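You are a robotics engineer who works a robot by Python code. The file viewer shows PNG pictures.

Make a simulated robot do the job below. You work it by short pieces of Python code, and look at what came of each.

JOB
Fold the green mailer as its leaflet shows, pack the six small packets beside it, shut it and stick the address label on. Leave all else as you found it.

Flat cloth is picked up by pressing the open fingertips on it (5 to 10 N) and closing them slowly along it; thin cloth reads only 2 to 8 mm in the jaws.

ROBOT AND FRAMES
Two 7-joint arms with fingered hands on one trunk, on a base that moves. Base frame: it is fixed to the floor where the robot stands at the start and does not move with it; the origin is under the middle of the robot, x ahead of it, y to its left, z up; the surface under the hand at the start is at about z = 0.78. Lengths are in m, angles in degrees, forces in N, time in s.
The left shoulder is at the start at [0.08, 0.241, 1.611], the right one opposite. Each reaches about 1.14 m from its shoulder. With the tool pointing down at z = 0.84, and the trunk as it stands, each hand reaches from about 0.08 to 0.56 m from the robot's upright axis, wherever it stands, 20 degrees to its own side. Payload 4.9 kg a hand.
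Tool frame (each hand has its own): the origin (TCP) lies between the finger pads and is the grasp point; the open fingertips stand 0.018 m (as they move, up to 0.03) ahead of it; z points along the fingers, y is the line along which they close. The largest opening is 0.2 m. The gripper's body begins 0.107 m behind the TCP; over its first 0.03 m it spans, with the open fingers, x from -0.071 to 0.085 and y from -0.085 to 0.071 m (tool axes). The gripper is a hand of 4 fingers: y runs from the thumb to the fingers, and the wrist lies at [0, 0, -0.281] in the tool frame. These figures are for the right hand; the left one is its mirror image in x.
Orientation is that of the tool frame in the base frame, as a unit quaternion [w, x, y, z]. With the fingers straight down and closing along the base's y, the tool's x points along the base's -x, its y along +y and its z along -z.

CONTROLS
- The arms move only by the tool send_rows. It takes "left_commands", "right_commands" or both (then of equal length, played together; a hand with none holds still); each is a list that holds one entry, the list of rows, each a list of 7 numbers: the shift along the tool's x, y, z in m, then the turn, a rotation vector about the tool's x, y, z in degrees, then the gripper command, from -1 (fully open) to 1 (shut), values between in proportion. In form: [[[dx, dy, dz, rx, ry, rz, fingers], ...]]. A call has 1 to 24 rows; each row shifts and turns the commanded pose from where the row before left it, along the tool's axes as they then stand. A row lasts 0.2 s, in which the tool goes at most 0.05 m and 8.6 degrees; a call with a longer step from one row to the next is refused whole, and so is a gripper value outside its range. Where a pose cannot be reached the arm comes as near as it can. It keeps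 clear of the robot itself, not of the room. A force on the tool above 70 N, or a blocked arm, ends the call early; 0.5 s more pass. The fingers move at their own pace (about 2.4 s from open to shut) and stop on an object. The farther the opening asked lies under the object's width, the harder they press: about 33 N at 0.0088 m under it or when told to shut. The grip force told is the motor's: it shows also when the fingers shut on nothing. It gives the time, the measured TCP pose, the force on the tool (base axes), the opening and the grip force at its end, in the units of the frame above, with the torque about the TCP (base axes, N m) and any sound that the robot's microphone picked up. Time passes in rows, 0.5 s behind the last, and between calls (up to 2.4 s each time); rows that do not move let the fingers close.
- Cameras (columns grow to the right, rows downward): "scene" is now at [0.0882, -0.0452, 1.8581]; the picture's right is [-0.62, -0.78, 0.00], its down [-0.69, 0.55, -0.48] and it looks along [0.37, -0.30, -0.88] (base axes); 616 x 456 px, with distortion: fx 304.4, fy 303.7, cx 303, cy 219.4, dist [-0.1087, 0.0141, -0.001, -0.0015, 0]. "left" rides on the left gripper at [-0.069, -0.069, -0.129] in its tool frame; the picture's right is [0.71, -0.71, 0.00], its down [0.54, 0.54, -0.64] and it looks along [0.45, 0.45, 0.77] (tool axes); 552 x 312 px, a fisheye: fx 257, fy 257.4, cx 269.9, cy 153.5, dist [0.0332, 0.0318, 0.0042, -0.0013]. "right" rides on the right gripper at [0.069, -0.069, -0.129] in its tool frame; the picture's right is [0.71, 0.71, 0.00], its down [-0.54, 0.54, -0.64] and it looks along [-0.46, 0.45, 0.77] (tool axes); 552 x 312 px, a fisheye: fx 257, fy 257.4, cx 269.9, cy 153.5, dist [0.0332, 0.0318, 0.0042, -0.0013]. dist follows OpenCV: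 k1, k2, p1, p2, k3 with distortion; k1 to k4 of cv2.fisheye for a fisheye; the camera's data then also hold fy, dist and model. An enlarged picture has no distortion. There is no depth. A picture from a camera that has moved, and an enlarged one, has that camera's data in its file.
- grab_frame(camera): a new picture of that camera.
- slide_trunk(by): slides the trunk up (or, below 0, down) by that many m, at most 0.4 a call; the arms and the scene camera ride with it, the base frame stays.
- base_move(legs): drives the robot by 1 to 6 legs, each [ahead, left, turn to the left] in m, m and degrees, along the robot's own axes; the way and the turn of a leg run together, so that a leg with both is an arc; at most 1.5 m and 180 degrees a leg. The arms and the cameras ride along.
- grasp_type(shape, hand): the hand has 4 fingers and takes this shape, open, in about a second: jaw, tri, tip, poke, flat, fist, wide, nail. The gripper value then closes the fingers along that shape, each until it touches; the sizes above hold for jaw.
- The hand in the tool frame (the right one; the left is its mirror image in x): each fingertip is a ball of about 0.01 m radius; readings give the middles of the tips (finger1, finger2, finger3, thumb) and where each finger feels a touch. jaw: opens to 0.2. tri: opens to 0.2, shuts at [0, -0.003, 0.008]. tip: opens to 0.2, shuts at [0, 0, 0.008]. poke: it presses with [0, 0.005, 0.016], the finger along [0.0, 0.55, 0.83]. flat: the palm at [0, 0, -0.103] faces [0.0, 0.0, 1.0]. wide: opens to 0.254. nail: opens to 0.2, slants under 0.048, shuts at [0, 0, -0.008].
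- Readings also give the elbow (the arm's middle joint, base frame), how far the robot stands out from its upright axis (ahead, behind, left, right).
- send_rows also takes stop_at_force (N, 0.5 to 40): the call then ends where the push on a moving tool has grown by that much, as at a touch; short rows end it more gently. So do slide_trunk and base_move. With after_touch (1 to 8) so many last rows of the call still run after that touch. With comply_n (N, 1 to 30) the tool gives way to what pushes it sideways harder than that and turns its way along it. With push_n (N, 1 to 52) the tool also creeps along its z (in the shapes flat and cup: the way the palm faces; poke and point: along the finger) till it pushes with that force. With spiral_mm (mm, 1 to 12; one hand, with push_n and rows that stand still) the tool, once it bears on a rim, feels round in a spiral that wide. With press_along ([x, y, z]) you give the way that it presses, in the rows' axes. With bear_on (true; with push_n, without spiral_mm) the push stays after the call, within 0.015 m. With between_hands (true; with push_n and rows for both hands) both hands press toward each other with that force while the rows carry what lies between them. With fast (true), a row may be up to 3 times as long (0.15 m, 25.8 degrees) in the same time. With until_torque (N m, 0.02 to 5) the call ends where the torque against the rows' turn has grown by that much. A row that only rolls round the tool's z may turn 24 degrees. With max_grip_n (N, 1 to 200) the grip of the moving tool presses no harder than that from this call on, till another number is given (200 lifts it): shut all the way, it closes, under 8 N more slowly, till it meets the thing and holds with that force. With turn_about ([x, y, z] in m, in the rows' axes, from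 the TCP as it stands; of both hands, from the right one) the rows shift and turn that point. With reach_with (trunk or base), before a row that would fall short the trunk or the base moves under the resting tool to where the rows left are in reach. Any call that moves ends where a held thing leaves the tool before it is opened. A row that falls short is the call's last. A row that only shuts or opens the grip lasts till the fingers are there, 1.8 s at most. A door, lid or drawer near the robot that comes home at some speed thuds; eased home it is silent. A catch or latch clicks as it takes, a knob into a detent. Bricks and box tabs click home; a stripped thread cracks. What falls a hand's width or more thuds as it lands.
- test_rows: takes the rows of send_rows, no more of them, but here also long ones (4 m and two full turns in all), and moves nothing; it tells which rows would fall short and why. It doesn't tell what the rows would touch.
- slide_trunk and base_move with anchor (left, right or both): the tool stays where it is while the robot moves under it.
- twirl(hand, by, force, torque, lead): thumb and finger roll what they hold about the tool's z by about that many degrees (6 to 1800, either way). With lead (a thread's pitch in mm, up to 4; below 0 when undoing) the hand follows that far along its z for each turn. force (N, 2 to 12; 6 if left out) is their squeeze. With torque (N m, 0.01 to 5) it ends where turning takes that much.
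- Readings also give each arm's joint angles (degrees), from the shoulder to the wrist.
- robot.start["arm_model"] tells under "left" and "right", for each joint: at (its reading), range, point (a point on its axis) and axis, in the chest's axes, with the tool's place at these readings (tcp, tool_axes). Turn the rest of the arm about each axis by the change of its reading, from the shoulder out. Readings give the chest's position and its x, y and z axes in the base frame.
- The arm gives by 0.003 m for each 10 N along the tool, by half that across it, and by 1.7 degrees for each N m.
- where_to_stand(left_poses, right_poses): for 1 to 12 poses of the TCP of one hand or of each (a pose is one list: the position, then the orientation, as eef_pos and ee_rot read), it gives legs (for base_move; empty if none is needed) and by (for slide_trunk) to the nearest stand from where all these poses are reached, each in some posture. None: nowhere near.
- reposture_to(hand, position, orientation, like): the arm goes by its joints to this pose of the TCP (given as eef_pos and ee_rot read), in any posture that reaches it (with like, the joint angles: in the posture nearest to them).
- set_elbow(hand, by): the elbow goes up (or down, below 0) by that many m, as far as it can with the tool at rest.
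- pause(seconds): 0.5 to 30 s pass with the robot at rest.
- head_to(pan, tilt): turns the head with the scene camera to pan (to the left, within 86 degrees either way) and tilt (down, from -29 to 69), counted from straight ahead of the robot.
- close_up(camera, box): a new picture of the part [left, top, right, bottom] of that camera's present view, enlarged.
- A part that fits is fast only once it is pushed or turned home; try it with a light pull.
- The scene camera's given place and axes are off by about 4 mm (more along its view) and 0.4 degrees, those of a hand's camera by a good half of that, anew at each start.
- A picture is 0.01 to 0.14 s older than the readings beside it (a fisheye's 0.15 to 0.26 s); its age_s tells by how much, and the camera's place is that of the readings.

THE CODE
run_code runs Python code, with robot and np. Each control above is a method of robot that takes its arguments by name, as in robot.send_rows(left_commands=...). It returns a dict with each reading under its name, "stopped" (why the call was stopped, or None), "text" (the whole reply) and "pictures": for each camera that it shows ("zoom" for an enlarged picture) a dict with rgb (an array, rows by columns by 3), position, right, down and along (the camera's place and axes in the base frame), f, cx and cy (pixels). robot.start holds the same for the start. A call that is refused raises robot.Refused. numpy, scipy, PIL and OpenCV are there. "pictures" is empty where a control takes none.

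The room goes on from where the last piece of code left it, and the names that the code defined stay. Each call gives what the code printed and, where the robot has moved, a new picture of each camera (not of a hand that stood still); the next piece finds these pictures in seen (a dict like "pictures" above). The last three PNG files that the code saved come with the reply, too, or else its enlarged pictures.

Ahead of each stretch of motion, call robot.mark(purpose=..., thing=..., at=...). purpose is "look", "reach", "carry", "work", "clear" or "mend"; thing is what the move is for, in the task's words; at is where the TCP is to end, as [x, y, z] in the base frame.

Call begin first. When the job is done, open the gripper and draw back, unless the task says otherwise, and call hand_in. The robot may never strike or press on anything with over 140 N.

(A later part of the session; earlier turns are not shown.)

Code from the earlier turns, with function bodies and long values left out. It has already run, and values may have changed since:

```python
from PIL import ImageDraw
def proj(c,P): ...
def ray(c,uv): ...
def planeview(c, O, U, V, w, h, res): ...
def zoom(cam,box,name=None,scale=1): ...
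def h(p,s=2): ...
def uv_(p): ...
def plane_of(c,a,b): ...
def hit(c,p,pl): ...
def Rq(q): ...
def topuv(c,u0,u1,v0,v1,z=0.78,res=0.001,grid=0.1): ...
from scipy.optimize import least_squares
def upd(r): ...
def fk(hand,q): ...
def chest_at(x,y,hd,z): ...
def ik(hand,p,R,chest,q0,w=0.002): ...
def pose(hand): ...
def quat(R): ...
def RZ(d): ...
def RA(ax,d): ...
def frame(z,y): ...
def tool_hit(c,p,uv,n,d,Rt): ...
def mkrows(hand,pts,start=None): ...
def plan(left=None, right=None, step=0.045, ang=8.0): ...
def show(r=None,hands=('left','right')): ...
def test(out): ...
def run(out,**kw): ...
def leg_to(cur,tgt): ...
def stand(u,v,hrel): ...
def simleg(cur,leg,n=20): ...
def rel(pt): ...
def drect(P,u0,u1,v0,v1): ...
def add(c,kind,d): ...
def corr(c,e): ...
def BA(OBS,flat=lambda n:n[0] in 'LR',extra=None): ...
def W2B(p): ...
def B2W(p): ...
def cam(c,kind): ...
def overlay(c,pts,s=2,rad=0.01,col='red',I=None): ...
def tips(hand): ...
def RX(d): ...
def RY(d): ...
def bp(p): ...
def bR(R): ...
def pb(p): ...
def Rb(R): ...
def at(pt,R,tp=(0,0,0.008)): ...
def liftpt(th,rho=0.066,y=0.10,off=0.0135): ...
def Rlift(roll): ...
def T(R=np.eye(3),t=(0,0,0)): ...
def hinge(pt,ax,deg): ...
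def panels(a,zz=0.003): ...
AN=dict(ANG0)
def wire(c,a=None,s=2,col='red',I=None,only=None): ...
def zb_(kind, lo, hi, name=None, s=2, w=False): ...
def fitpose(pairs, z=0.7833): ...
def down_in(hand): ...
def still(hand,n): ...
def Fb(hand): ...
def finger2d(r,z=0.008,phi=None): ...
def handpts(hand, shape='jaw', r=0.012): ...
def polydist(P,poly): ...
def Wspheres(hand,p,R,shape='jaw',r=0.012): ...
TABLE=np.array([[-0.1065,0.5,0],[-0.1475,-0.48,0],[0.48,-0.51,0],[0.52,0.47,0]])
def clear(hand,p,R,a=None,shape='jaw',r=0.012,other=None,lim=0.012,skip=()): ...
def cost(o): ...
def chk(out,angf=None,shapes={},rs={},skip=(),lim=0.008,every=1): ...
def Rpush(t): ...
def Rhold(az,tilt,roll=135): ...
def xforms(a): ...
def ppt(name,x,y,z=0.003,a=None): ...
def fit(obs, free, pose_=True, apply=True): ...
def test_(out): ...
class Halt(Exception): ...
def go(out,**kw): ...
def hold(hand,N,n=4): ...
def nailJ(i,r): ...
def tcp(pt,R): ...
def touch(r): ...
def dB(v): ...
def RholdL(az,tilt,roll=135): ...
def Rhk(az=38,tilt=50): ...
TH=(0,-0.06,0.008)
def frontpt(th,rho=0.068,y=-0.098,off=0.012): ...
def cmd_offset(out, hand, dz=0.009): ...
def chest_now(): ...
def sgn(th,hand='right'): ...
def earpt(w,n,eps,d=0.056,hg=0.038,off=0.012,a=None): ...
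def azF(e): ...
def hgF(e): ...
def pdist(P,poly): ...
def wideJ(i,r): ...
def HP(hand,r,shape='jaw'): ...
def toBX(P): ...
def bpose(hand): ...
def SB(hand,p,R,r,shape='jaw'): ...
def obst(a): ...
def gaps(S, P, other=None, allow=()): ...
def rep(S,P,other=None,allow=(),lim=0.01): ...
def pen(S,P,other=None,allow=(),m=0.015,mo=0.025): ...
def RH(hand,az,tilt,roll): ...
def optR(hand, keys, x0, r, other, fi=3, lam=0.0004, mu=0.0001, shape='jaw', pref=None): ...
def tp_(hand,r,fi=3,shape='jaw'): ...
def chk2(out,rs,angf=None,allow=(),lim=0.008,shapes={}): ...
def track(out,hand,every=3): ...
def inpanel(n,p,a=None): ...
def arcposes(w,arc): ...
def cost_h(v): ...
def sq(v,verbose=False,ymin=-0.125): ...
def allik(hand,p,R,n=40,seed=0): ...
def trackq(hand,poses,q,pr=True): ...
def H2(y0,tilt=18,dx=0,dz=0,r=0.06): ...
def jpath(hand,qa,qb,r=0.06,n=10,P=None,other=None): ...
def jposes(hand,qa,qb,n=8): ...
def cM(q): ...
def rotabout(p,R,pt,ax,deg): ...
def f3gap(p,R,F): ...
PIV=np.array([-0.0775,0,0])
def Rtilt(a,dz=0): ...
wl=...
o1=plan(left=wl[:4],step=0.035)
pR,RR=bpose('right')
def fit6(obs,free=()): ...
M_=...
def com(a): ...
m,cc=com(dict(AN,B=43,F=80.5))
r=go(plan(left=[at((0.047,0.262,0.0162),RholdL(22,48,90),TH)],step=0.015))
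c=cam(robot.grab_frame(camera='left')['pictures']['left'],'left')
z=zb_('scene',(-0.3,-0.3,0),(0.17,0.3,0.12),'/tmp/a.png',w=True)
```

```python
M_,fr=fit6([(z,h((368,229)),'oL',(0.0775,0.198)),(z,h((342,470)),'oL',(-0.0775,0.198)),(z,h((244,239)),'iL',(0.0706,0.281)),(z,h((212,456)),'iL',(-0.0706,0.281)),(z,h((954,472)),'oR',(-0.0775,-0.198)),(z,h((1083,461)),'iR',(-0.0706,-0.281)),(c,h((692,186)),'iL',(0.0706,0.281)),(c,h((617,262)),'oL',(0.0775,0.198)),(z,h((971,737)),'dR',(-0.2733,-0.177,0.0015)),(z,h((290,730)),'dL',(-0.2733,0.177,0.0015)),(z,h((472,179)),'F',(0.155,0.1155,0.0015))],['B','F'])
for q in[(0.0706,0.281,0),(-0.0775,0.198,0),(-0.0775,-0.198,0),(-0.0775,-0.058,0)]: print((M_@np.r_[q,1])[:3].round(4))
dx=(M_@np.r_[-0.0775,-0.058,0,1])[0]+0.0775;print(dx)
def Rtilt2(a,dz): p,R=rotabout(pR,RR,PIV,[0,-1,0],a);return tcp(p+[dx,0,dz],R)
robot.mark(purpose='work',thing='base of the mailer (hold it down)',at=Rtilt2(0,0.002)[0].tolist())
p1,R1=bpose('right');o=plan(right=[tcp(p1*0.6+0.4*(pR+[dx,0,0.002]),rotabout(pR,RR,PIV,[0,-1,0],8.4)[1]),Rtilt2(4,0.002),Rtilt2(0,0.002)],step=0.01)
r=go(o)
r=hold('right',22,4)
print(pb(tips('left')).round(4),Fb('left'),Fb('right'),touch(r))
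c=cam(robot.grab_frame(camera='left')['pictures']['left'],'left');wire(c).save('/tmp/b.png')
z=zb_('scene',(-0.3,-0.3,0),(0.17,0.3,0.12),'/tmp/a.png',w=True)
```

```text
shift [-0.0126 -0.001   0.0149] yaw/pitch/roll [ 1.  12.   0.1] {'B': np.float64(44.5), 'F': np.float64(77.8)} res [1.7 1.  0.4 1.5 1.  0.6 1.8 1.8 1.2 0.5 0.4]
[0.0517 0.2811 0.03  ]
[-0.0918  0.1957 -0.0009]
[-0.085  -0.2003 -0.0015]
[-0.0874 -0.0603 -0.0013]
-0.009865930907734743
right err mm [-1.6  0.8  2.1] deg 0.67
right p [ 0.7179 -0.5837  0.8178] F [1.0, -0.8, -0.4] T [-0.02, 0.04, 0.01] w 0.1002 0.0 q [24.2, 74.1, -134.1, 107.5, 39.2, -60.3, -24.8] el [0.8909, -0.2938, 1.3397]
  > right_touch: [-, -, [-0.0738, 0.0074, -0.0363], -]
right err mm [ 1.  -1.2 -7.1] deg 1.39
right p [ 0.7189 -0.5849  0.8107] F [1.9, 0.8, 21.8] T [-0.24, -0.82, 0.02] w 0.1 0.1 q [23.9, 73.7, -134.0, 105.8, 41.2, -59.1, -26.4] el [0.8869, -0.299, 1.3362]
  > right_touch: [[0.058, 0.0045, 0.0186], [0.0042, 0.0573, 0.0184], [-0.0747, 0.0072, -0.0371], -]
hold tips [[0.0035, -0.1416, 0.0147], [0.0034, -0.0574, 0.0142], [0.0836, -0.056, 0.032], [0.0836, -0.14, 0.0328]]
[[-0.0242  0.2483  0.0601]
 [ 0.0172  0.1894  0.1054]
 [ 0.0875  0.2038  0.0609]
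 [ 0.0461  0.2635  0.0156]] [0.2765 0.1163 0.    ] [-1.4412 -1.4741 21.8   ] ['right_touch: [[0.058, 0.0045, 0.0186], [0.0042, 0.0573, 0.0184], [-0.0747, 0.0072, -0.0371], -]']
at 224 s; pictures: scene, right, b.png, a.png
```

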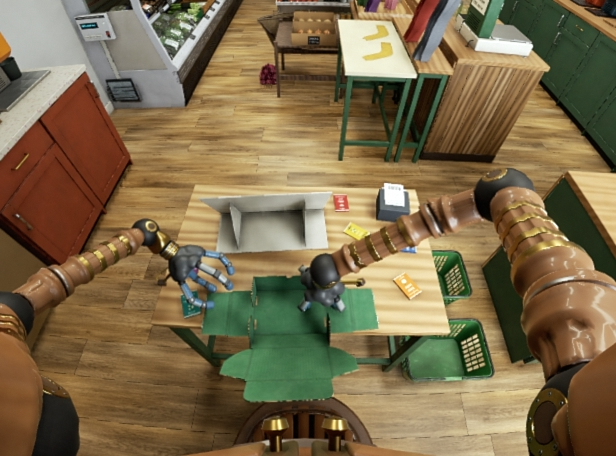

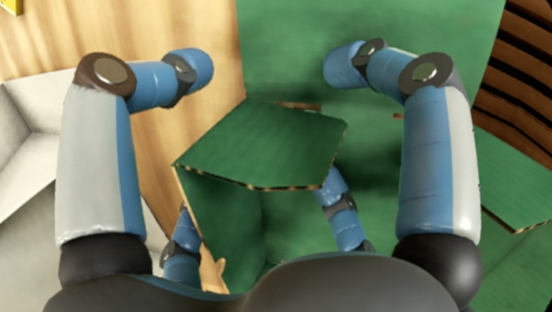

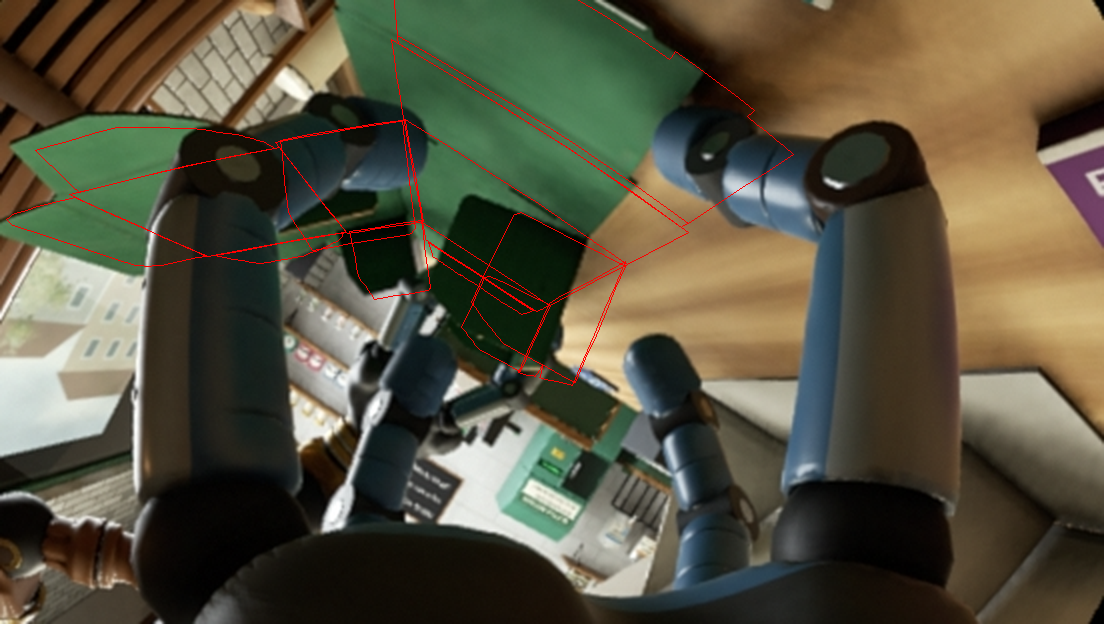

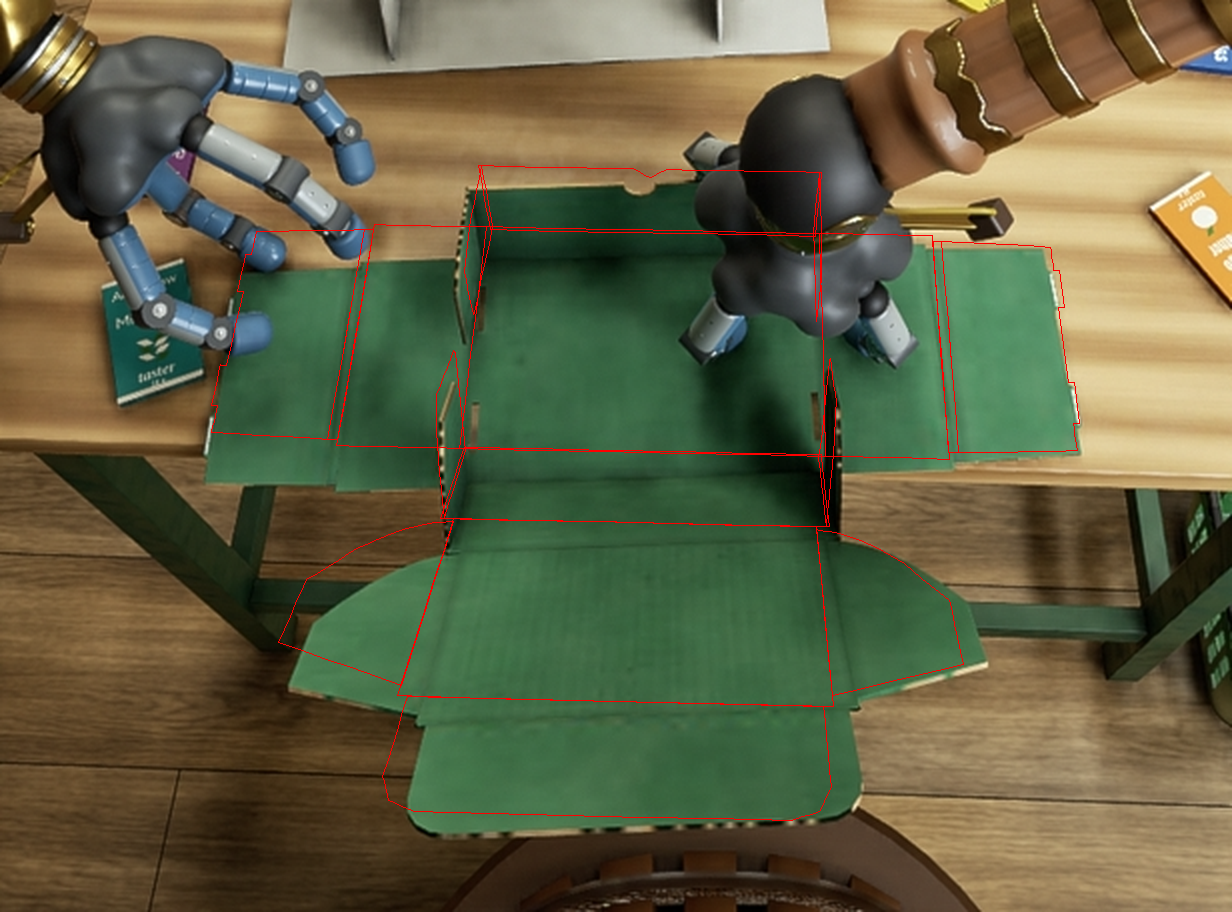

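```python
cr=cam(robot.grab_frame(camera='right')['pictures']['right'],'right')
fit([(z,h((336,491)),'oL',(-0.0775,0.198)),(z,h((206,483)),'iL',(-0.0706,0.281)),(z,h((955,468)),'oR',(-0.0775,-0.198)),(z,h((1081,456)),'iR',(-0.0706,-0.281)),(z,h((1048,248)),'iR',(0.0706,-0.281)),(c,h((702,70)),'iL',(0.0706,0.281)),(z,h((988,665)),'dR',(-0.2733,-0.177,0.0015)),(z,h((289,688)),'dL',(-0.2733,0.177,0.0015)),(z,h((468,188)),'F',(0.155,0.1155,0.0015)),(cr,(174,165),'F',(0.155,-0.1155,0.0015))],['B','F'])
print(toBX(TABLE).round(4))
I=wire(z);d=ImageDraw.Draw(I);tb=np.array(TABLE)
for i in range(4):
    q=(proj(z,[W2B(x) for x in np.linspace(tb[i],tb[(i+1)%4],30)])+0.5)*2-0.5;d.line([tuple(x) for x in q],fill='cyan')
I.save('/tmp/a.png');wire(cr).save('/tmp/b.png')
print(pb(tips('left')).round(4),pb(tips('right')).round(4))
```

```text
pose [-0.0632  0.0339  1.2045] {'B': 45.2, 'F': 78.6} res mm [0.4 1.3 1.2 1.4 2.8 2.5 0.6 0.9 1.7 2.4]
[[-0.0334  0.4669  0.    ]
 [-0.095  -0.512   0.    ]
 [ 0.5317 -0.5552  0.    ]
 [ 0.5923  0.4237  0.    ]]
[[0.0073 0.248  0.0601]
 [0.0454 0.1869 0.1054]
 [0.1164 0.1974 0.0609]
 [0.0784 0.2593 0.0156]] [[ 0.0134 -0.1428  0.0147]
 [ 0.018  -0.0587  0.0142]
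 [ 0.0981 -0.0618  0.032 ]
 [ 0.0935 -0.1456  0.0328]]
at 224 s; pictures: a.png, b.png
```

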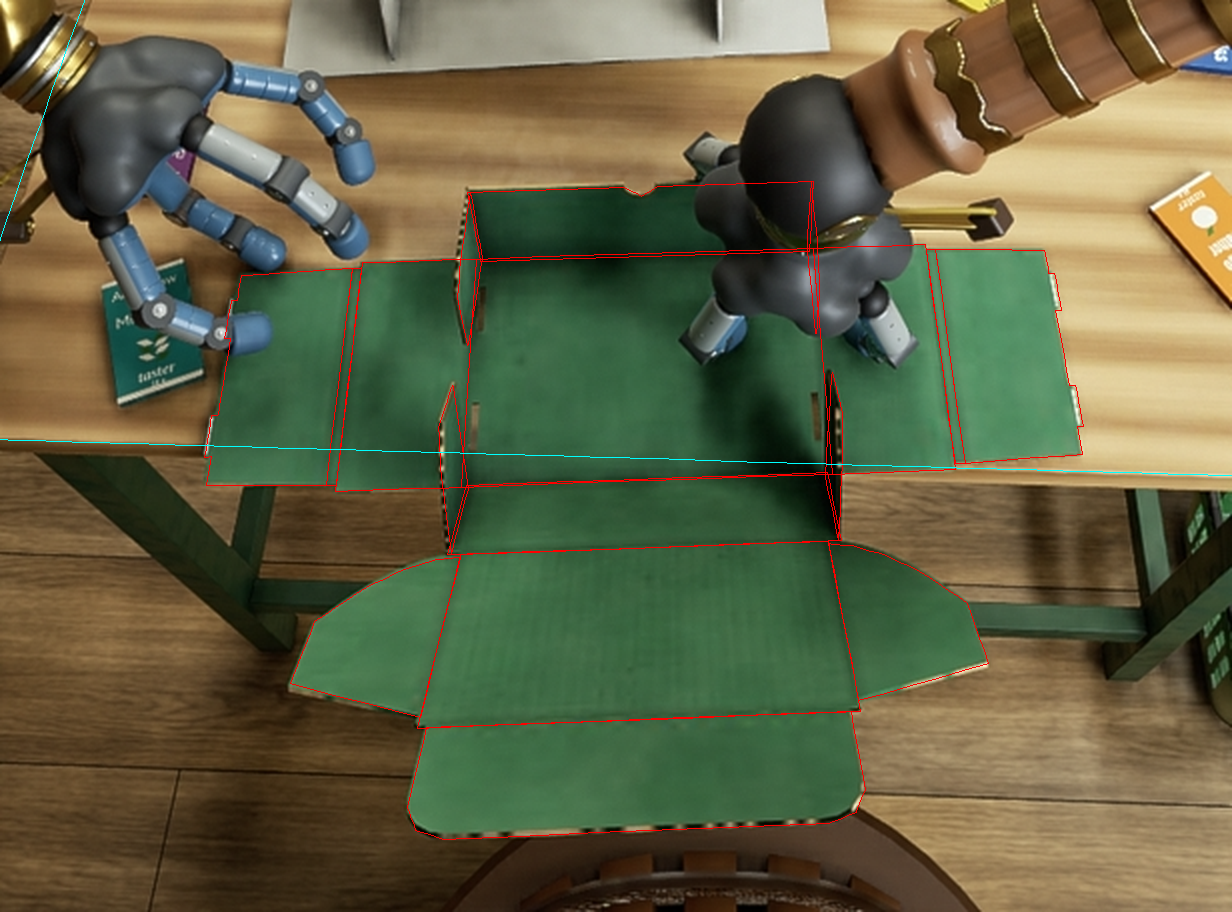

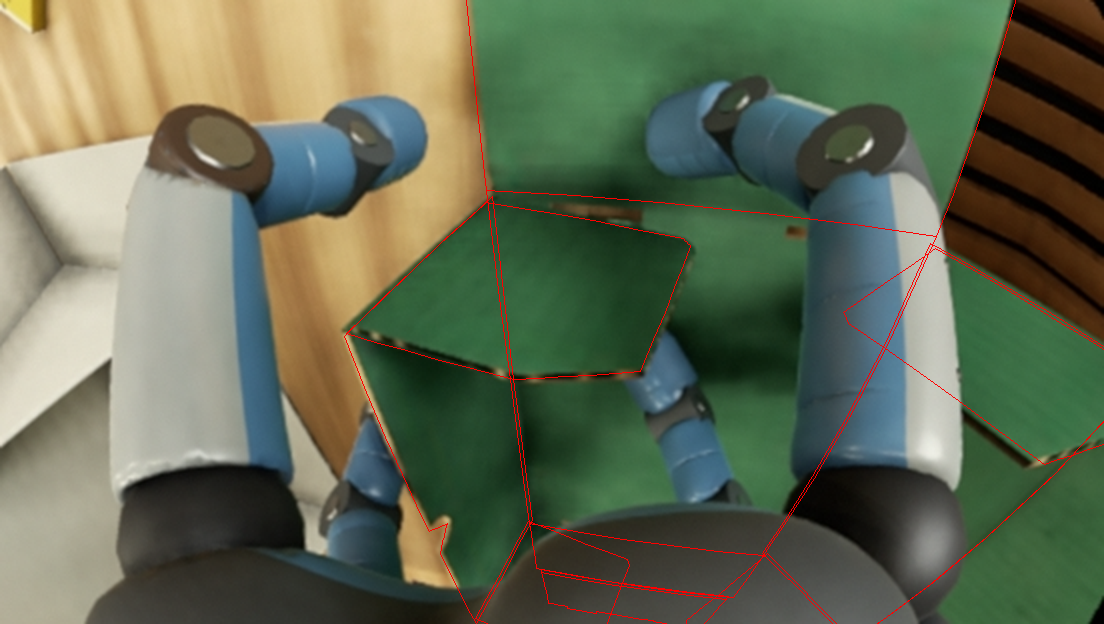

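```python
ch=chest_now()
pR,RR=bpose('right');rear=pb(tips('right'))[:2].mean(0);d0=f3gap(pR,RR,78.6);print(d0)
for a in(10,12,14,16):
    p,R=rotabout(pR,RR,rear,[0,-1,0],a);Fs=np.arange(75,100,0.25);g=[f3gap(p,R,F) for F in Fs];i=max(i for i in range(len(Fs)) if g[i]<d0) if min(g)<d0 else 0;print(a,Fs[i],rep(SB('right',p,R,0.06),obst(dict(AN,F=90)),lim=0.012))
wl=[at((0.045,0.265,0.04),RholdL(16,52,90),TH),at((-0.06,0.28,0.035),RholdL(3,58,90),TH),at((-0.094,0.281,0.006),RholdL(0,60,90),TH),at((-0.09,0.274,-0.019),RholdL(0,60,90),TH),at((-0.0635,0.267,-0.018),RholdL(0,60,90),TH)]
o1=plan(left=wl,step=0.03);chk2(o1,{'left':0.06,'right':0.06},lim=0.012);track(o1,'left');print(test_(o1)['text'][:60])
def sidept(n,o,s,i,x,y,off=0.0125):
    a=dict(AN);a['o'+n]=o;a['s'+n]=s;a['i'+n]=i;sg=1 if n=='L' else -1
    return ppt(('i' if y>0.2045 else 'o')+n,x,sg*y,0.0015-off,a),a
arcS=[(0,0,-0.0635,0.267,60),(8,0,-0.0625,0.266,60),(18,0,-0.052,0.264,60),(30,0,-0.04,0.263,60),(45,0,-0.03,0.262,60),(60,0,-0.025,0.262,62),(75,0,-0.02,0.262,65),(90,0,-0.02,0.262,68),(90,20,-0.02,0.262,69),(90,40,-0.02,0.262,70),(90,60,-0.02,0.262,70),(90,80,-0.02,0.262,68),(90,95,-0.02,0.262,66)]
p,R=rotabout(pR,RR,rear,[0,-1,0],14);Rs=SB('right',p,R,0.06);wS=[]
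for o,s,x,y,tl in arcS:
    q,a=sidept('L',o,s,0,x,y);R=RholdL(0,tl,90);a['F']=90;wS.append(at(q,R,TH));print(o,s,q.round(3),rep(SB('left',q-R@TH,R,0.06),obst(a),Rs,[('iL',3)],0.02))
Q=trackq('left',wS,np.array([95,52,-125,90,115,-60,-100.]))
```

```text
0.007257004297792879
10 87.75 {'base': (-2, 'f2'), 'F': (-3, 'f3'), 'oR': (-2, 'f1'), 'table': (1, 'f1')}
12 89.25 {'base': (-2, 'f2'), 'F': (-5, 'f3'), 'oR': (-2, 'f1'), 'table': (1, 'f1')}
14 91.0 {'base': (-2, 'f2'), 'F': (-7, 'f3'), 'oR': (-2, 'f1'), 'table': (1, 'f1')}
16 92.5 {'base': (-2, 'f2'), 'F': (-9, 'f3'), 'oR': (-2, 'f1'), 'table': (1, 'f1')}
6 [('left', {'iL': (7, 'th')})]
7 [('left', {'iL': (11, 'th')})]
9 [('left', {'iL': (1, 'th'), 'table': (8, 'th')})]
0 [  72.   57. -113.   79.  112.  -72. -108.] err 0.0 0.0 elbow [-0.22  0.55  0.45]
3 [  88.   57. -120.   90.  113.  -67. -105.] err 0.0 0.0 elbow [-0.33  0.58  0.45]
6 [ 102.   56. -128.   94.  114.  -64. -108.] err 0.0 0.0 elbow [-0.42  0.57  0.44]
9 [ 100.   51. -127.   88.  114.  -63. -111.] err 0.0 0.0 elbow [-0.4   0.55  0.41]
every row is in reach
left fingertips at the last pose, as n
0 0 [-0.064  0.267 -0.011] {'iL': (-1, 'th'), 'table': (6, 'th')}
8 0 [-0.062  0.266  0.01 ] {'iL': (0, 'th'), 'table': (7, 'th')}
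18 0 [-0.052  0.261  0.035] {'iL': (0, 'th')}
30 0 [-0.04   0.25   0.063] {'iL': (5, 'th')}
45 0 [-0.03   0.229  0.094] {'iL': (11, 'th')}
60 0 [-0.025  0.201  0.12 ] {'iL': (18, 'th')}
75 0 [-0.02   0.168  0.137] {}
90 0 [-0.02   0.131  0.145] {}
90 20 [-0.02   0.108  0.145] {}
90 40 [-0.02   0.087  0.138] {}
90 60 [-0.02   0.069  0.124] {'iL': (16, 'th')}
90 80 [-0.02   0.058  0.104] {'oL': (6, 'th'), 'sL': (6, 'th'), 'iL': (6, 'th')}
90 95 [-0.02   0.054  0.088] {'eBL': (16, 'th'), 'oL': (-9, 'th'), 'sL': (-9, 'th'), 'iL': (-6, 'th')}
[ 100.   52. -128.   89.  115.  -63. -110.] 0.0 0.0 el [-0.4   0.56  0.41]
[ 101.   54. -127.   92.  115.  -62. -108.] 0.0 0.0 el [-0.41  0.56  0.42]
[ 100.   55. -126.   95.  115.  -62. -105.] 0.0 0.0 el [-0.4   0.57  0.43]
[  99.   57. -125.   99.  115.  -61. -101.] 0.0 0.0 el [-0.4   0.58  0.44]
[  97.   58. -124.  104.  114.  -59.  -95.] 0.0 0.0 el [-0.39  0.59  0.45]
[  97.   58. -123.  107.  115.  -58.  -92.] 0.0 0.0 el [-0.38  0.58  0.45]
[  96.   56. -122.  108.  116.  -57.  -91.] 0.0 0.0 el [-0.37  0.58  0.44]
[  95.   54. -123.  109.  116.  -55.  -90.] 0.0 0.0 el [-0.37  0.57  0.43]
[  94.   53. -123.  110.  115.  -54.  -89.] 0.0 0.0 el [-0.36  0.56  0.42]
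[  93.   51. -124.  109.  114.  -53.  -90.] 0.0 0.0 el [-0.36  0.55  0.41]
[  92.   49. -125.  108.  113.  -51.  -90.] 0.0 0.0 el [-0.35  0.54  0.4 ]
[  90.   48. -126.  107.  110.  -49.  -88.] 0.0 0.0 el [-0.34  0.53  0.39]
[  88.   48. -127.  106.  108.  -47.  -87.] 0.0 0.0 el [-0.33  0.53  0.39]
at 224 s; pictures: scene
```

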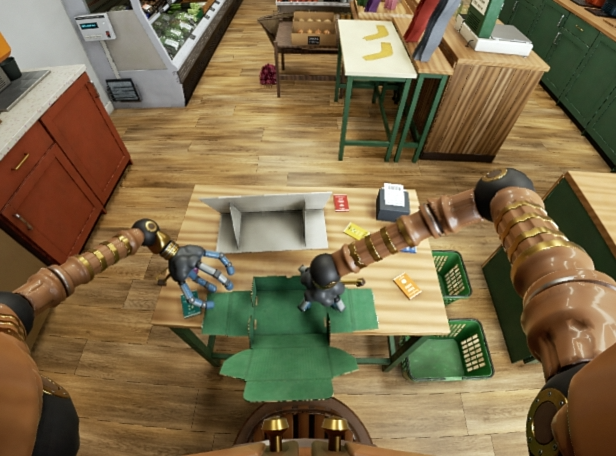

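```python
arcS=[(8,0,-0.0625,0.266,0,60),(18,0,-0.052,0.264,0,60),(30,0,-0.042,0.263,0,60),(45,0,-0.034,0.262,0,60),(60,0,-0.03,0.262,0,61),(75,0,-0.027,0.262,1,63),(90,0,-0.025,0.261,3,64),(90,20,-0.025,0.26,5,63),(90,40,-0.025,0.258,8,60),(90,58,-0.025,0.256,10,56),(90,74,-0.025,0.254,12,51),(90,88,-0.025,0.252,12,47)]
wS=[]
for o,s,x,y,az,tl in arcS:
    q,a=sidept('L',o,s,0,x,y);R=RholdL(az,tl,90);a['F']=90;wS.append(at(q,R,TH));print(o,s,q.round(3),rep(SB('left',q-R@TH,R,0.06),obst(a),Rs,[('iL',3)],0.025))
n=len(o1['left']);oR_=[]
for i in range(n): oR_.append((*tcp(*rotabout(pR,RR,rear,[0,-1,0],13.5*min(1,(i+1)/6))),0.0))
robot.mark(purpose='reach',thing='left side wall of the mailer',at=wl[-1][0].tolist())
r=go({'left':o1['left'],'right':oR_})
print(pb(tips('left')).round(4),pb(tips('right')).round(4),Fb('left'),Fb('right'),touch(r))
AN['F']=90
c=cam(robot.grab_frame(camera='left')['pictures']['left'],'left');wire(c).save('/tmp/b.png')
z=zb_('scene',(-0.3,-0.3,0),(0.17,0.3,0.12),'/tmp/a.png',w=True)
cr=cam(robot.grab_frame(camera='right')['pictures']['right'],'right');wire(cr).save('/tmp/c.png')
```

```text
8 0 [-0.062  0.266  0.01 ] {'iL': (0, 'th'), 'table': (7, 'th')}
18 0 [-0.052  0.261  0.035] {'iL': (0, 'th'), 'table': (24, 'th')}
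30 0 [-0.042  0.25   0.063] {'iL': (5, 'th')}
45 0 [-0.034  0.229  0.094] {'iL': (11, 'th')}
60 0 [-0.03   0.201  0.12 ] {'iL': (17, 'th')}
75 0 [-0.027  0.168  0.137] {'iL': (22, 'th')}
90 0 [-0.025  0.131  0.144] {'iL': (21, 'f3')}
90 20 [-0.025  0.109  0.144] {'iL': (23, 'f3')}
90 40 [-0.025  0.09   0.135] {'iL': (23, 'th')}
90 58 [-0.025  0.076  0.122] {'iL': (20, 'th')}
90 74 [-0.025  0.068  0.108] {'iL': (17, 'th')}
90 88 [-0.025  0.065  0.095] {'oL': (18, 'th'), 'sL': (17, 'th'), 'iL': (14, 'th'), 'other': (21, 'f2')}
left err mm [-0.1 -0.4 -0.8] deg 0.23
right err mm [0.4 0.2 2.6] deg 0.47
left p [ 0.7126 -0.9496  0.8172] F [0.1, -0.8, 0.2] T [0.0, 0.01, -0.02] w 0.1002 0.1 q [99.6, 52.8, -128.5, 88.0, 116.4, -62.0, -111.7] el [0.9271, -1.3525, 1.2011]
right p [ 0.7238 -0.5863  0.8216] F [3.1, 2.9, 27.5] T [-0.04, -1.07, -0.09] w 0.1 0.1 q [25.0, 70.1, -136.8, 111.3, 21.6, -70.1, -14.9] el [0.9021, -0.3022, 1.3126]
  > right_touch: [[0.0591, 0.0061, 0.0193], [0.0057, 0.0589, 0.0192], [-0.0715, 0.0075, -0.0212], -]
[[-0.1236  0.2371  0.0328]
 [-0.0635  0.2076  0.0853]
 [-0.0034  0.2371  0.0338]
 [-0.0638  0.2674 -0.0188]] [[ 0.0112 -0.142   0.0158]
 [ 0.016  -0.0565  0.0153]
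 [ 0.0917 -0.0622  0.053 ]
 [ 0.0867 -0.146   0.0531]] [-0.3631  0.7198  0.2   ] [-1.9448 -3.7733 27.5   ] ['right_touch: [[0.0591, 0.0061, 0.0193], [0.0057, 0.0589, 0.0192], [-0.0715, 0.0075, -0.0212], -]']
at 227 s; pictures: scene, right, left, b.png, a.png, c.png
```

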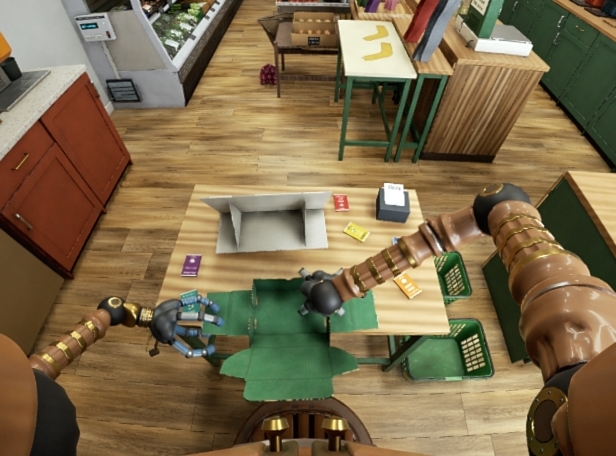

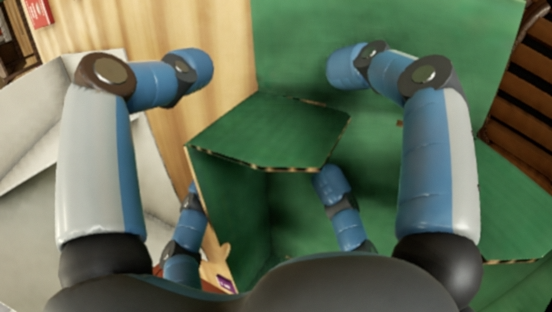

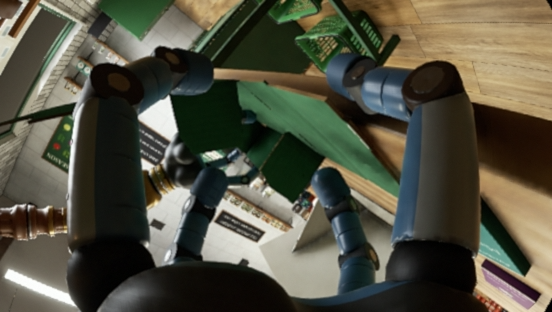

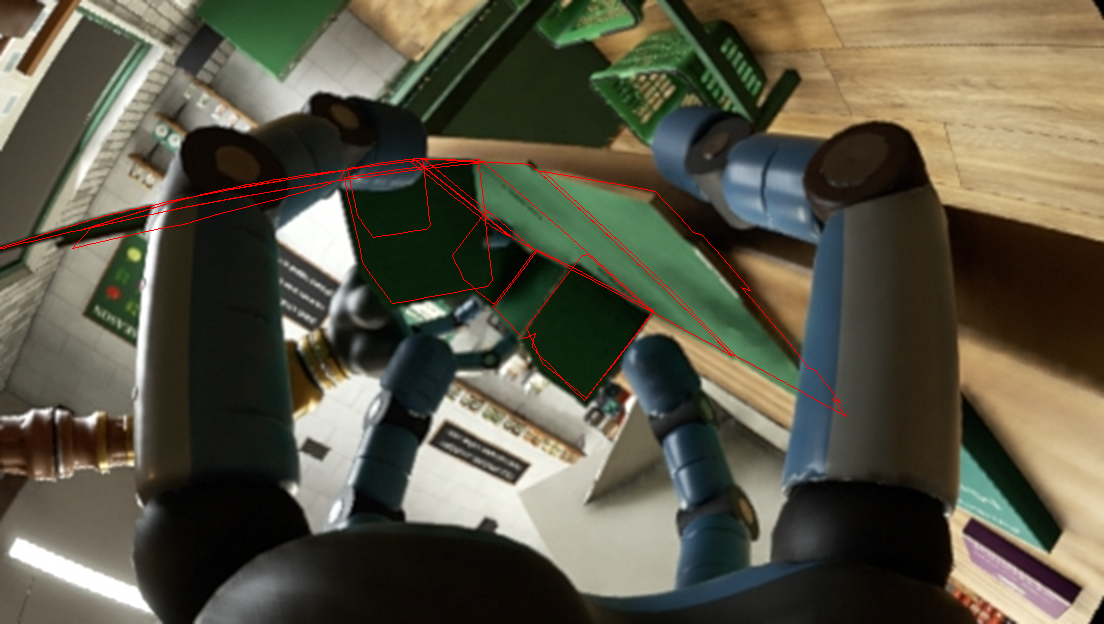

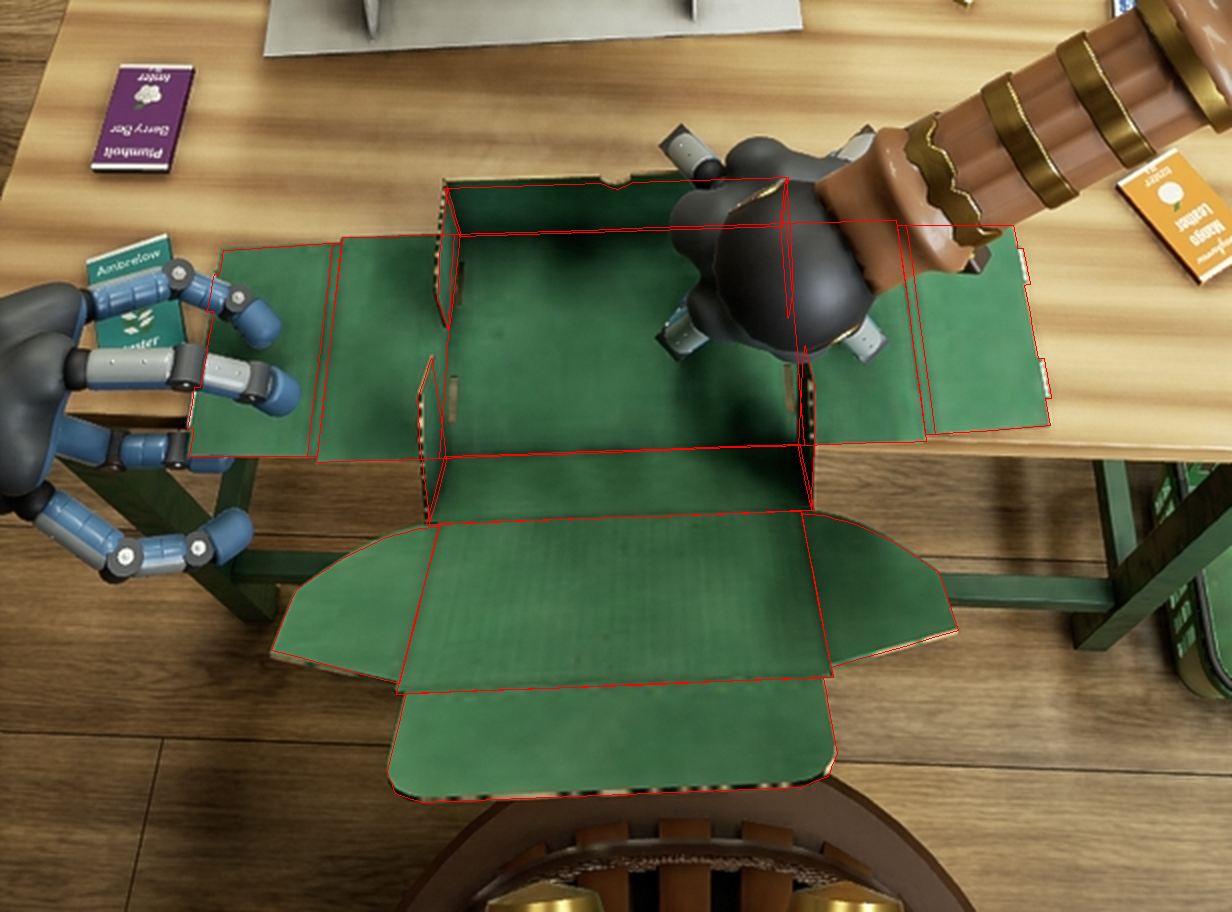

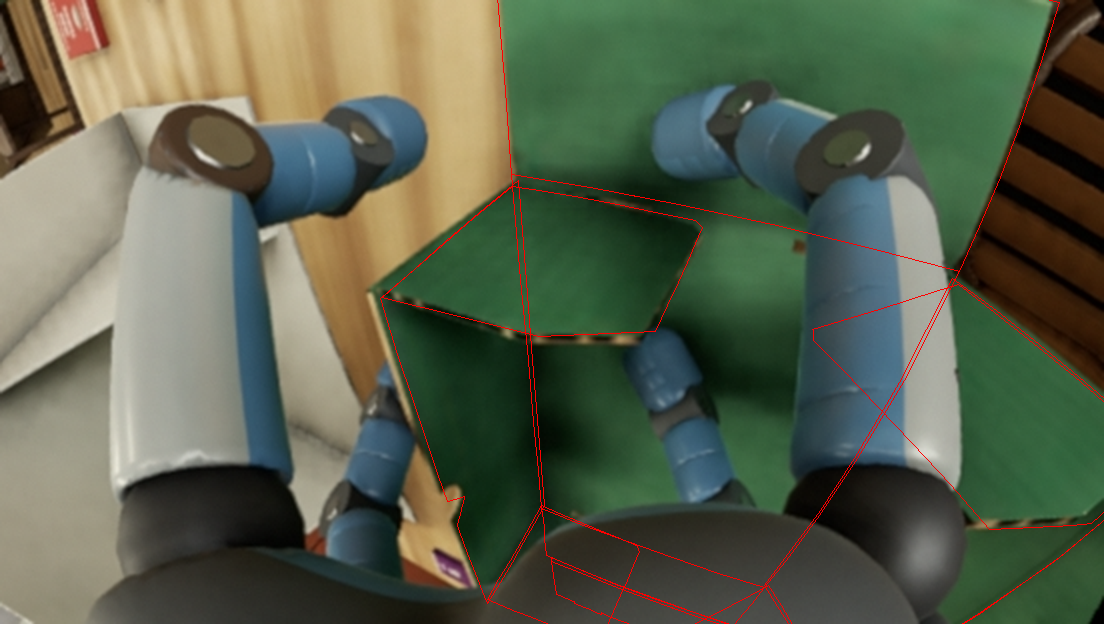

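```python
pR,RR=bpose('right');rear=pb(tips('right'))[:2].mean(0)
o2=plan(left=[at((-0.0625,0.2665,-0.006),RholdL(0,60,90),TH)]+wS[:7],step=0.022);n=len(o2['left'])
o2['right']=[(*tcp(*rotabout(pR,RR,rear,[0,-1,0],2.5*min(1,(i+1)/3))),0.0) for i in range(n)]
robot.mark(purpose='work',thing='left side wall of the mailer',at=wS[-1][0].tolist())
r=go(o2)
print(pb(tips('left')).round(4),pb(tips('right')).round(4),Fb('left'),Fb('right'),touch(r))
AN['oL']=90
c=cam(robot.grab_frame(camera='left')['pictures']['left'],'left');wire(c).save('/tmp/b.png')
z=zb_('scene',(-0.2,-0.2,0),(0.17,0.25,0.16),'/tmp/a.png',w=True)
cr=cam(robot.grab_frame(camera='right')['pictures']['right'],'right');wire(cr).save('/tmp/c.png')
```

```text
left err mm [-2.   0.8  2.8] deg 0.39
right err mm [ 1.3 -0.1 -1.3] deg 0.27
left p [ 0.7197 -0.8114  0.9842] F [-1.2, -0.7, 0.8] T [-0.04, 0.06, 0.0] w 0.0984 0.0 q [90.5, 58.8, -123.3, 111.5, 115.2, -52.6, -87.9] el [0.859, -1.3626, 1.2371]
right p [ 0.7262 -0.5868  0.8218] F [2.9, 2.9, 26.8] T [-0.16, -0.98, -0.04] w 0.0994 0.1 q [25.1, 69.4, -137.6, 112.0, 18.2, -72.0, -13.4] el [0.9043, -0.3007, 1.3023]
  > left_touch: [-, -, -, [0.0025, -0.0579, 0.0179]]
  > right_touch: [[0.0596, 0.0056, 0.02], [0.006, 0.0593, 0.0203], [-0.0704, 0.007, -0.0186], -]
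[[-0.0842  0.1074  0.2009]
 [-0.0249  0.0787  0.2548]
 [ 0.0359  0.1012  0.2007]
 [-0.0228  0.1303  0.1478]] [[ 0.0105 -0.1417  0.0142]
 [ 0.0147 -0.0568  0.0143]
 [ 0.089  -0.0624  0.055 ]
 [ 0.0837 -0.1464  0.0549]] [0.8949 1.0626 0.8   ] [-1.7564 -3.7061 26.8   ] ['left_touch: [-, -, -, [0.0025, -0.0579, 0.0179]]', 'right_touch: [[0.0596, 0.0056, 0.02], [0.006, 0.0593, 0.0203], [-0.0704, 0.007, -0.0186], -]']
at 230 s; pictures: scene, left, b.png, a.png, c.png
```

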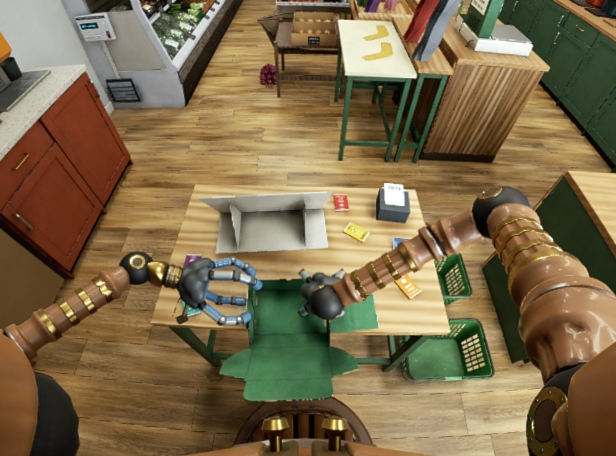

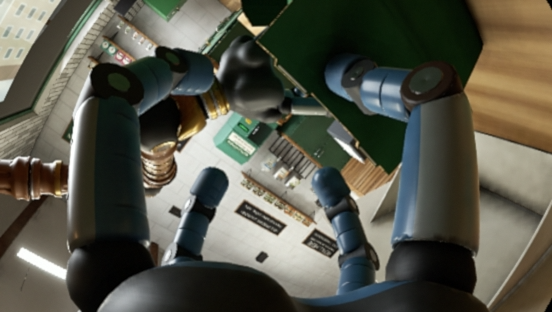

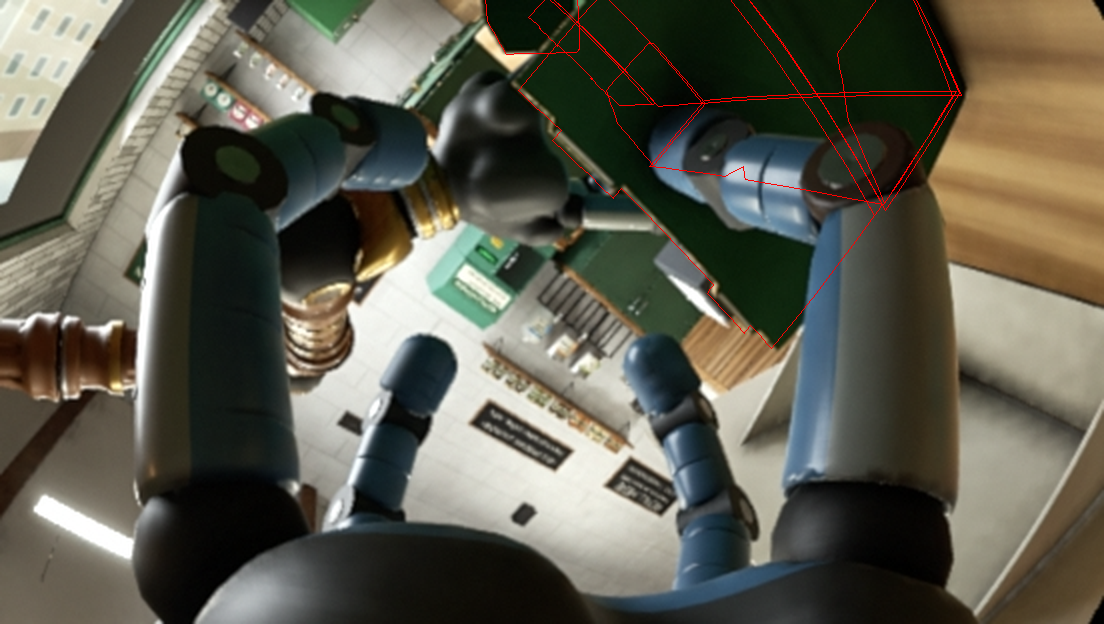

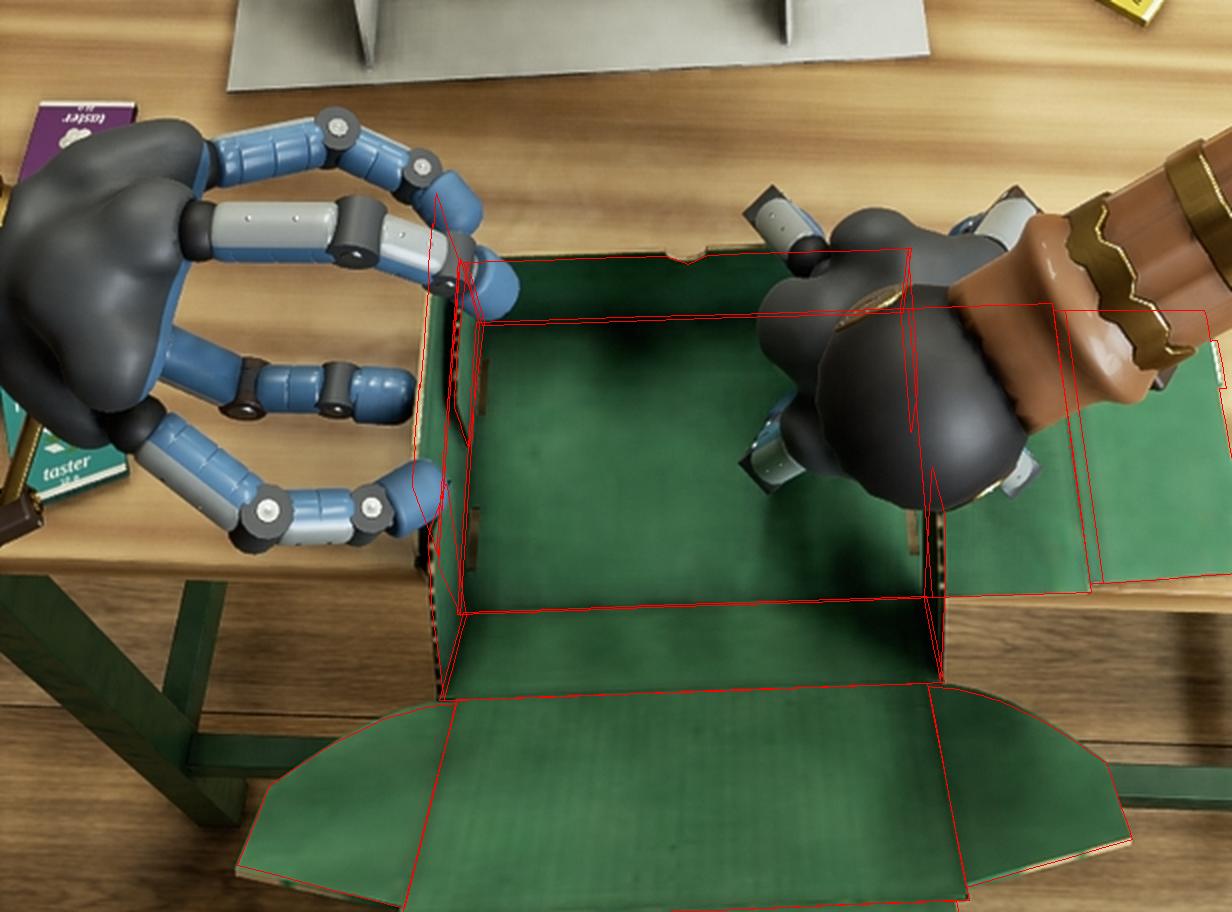

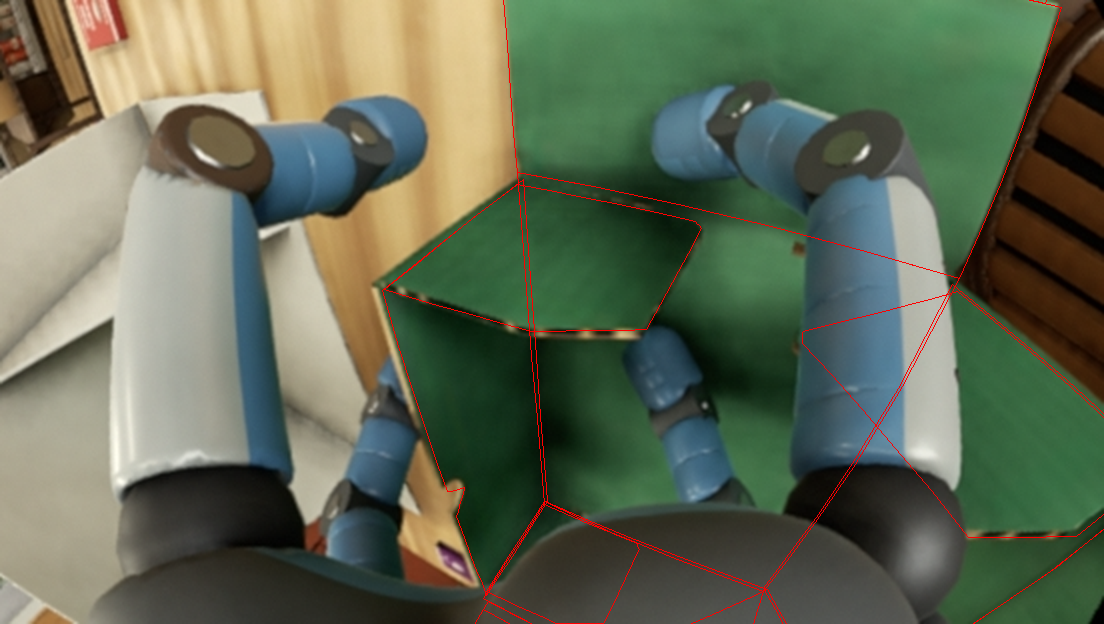

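```python
r=go(plan(left=wS[7:9],step=0.012))
print(pb(tips('left')).round(4),pb(tips('right')).round(4),Fb('left'),Fb('right'),touch(r))
AN['sL']=40
c=cam(robot.grab_frame(camera='left')['pictures']['left'],'left');wire(c).save('/tmp/b.png')
z=zb_('scene',(-0.12,-0.0,0),(0.12,0.2,0.16),'/tmp/a.png',w=True)
```

```text
left err mm [ 1.2 -1.5 -2.1] deg 0.22
left p [ 0.7402 -0.7719  0.9689] F [-1.2, -1.9, 1.6] T [-0.09, 0.12, 0.01] w 0.1001 0.1 q [82.5, 59.2, -123.6, 112.3, 109.5, -49.6, -82.8] el [0.8136, -1.3357, 1.2426]
  > left_touch: [-, -, -, [0.0054, -0.0639, 0.0196]]
  > right_touch: [[0.0591, 0.0058, 0.0186], [0.0059, 0.0587, 0.0193], [-0.0698, 0.007, -0.0186], -]
[[-0.0903  0.0688  0.1847]
 [-0.0347  0.0312  0.2369]
 [ 0.0288  0.0522  0.1853]
 [-0.0261  0.0907  0.1329]] [[ 0.0093 -0.1423  0.0147]
 [ 0.0158 -0.0571  0.0141]
 [ 0.0897 -0.0625  0.054 ]
 [ 0.0842 -0.1463  0.0546]] [0.4915 2.1928 1.6   ] [-2.2606 -2.2934 26.2   ] ['left_touch: [-, -, -, [0.0054, -0.0639, 0.0196]]', 'right_touch: [[0.0591, 0.0058, 0.0186], [0.0059, 0.0587, 0.0193], [-0.0698, 0.007, -0.0186], -]']
at 231 s; pictures: scene, left, b.png, a.png
```

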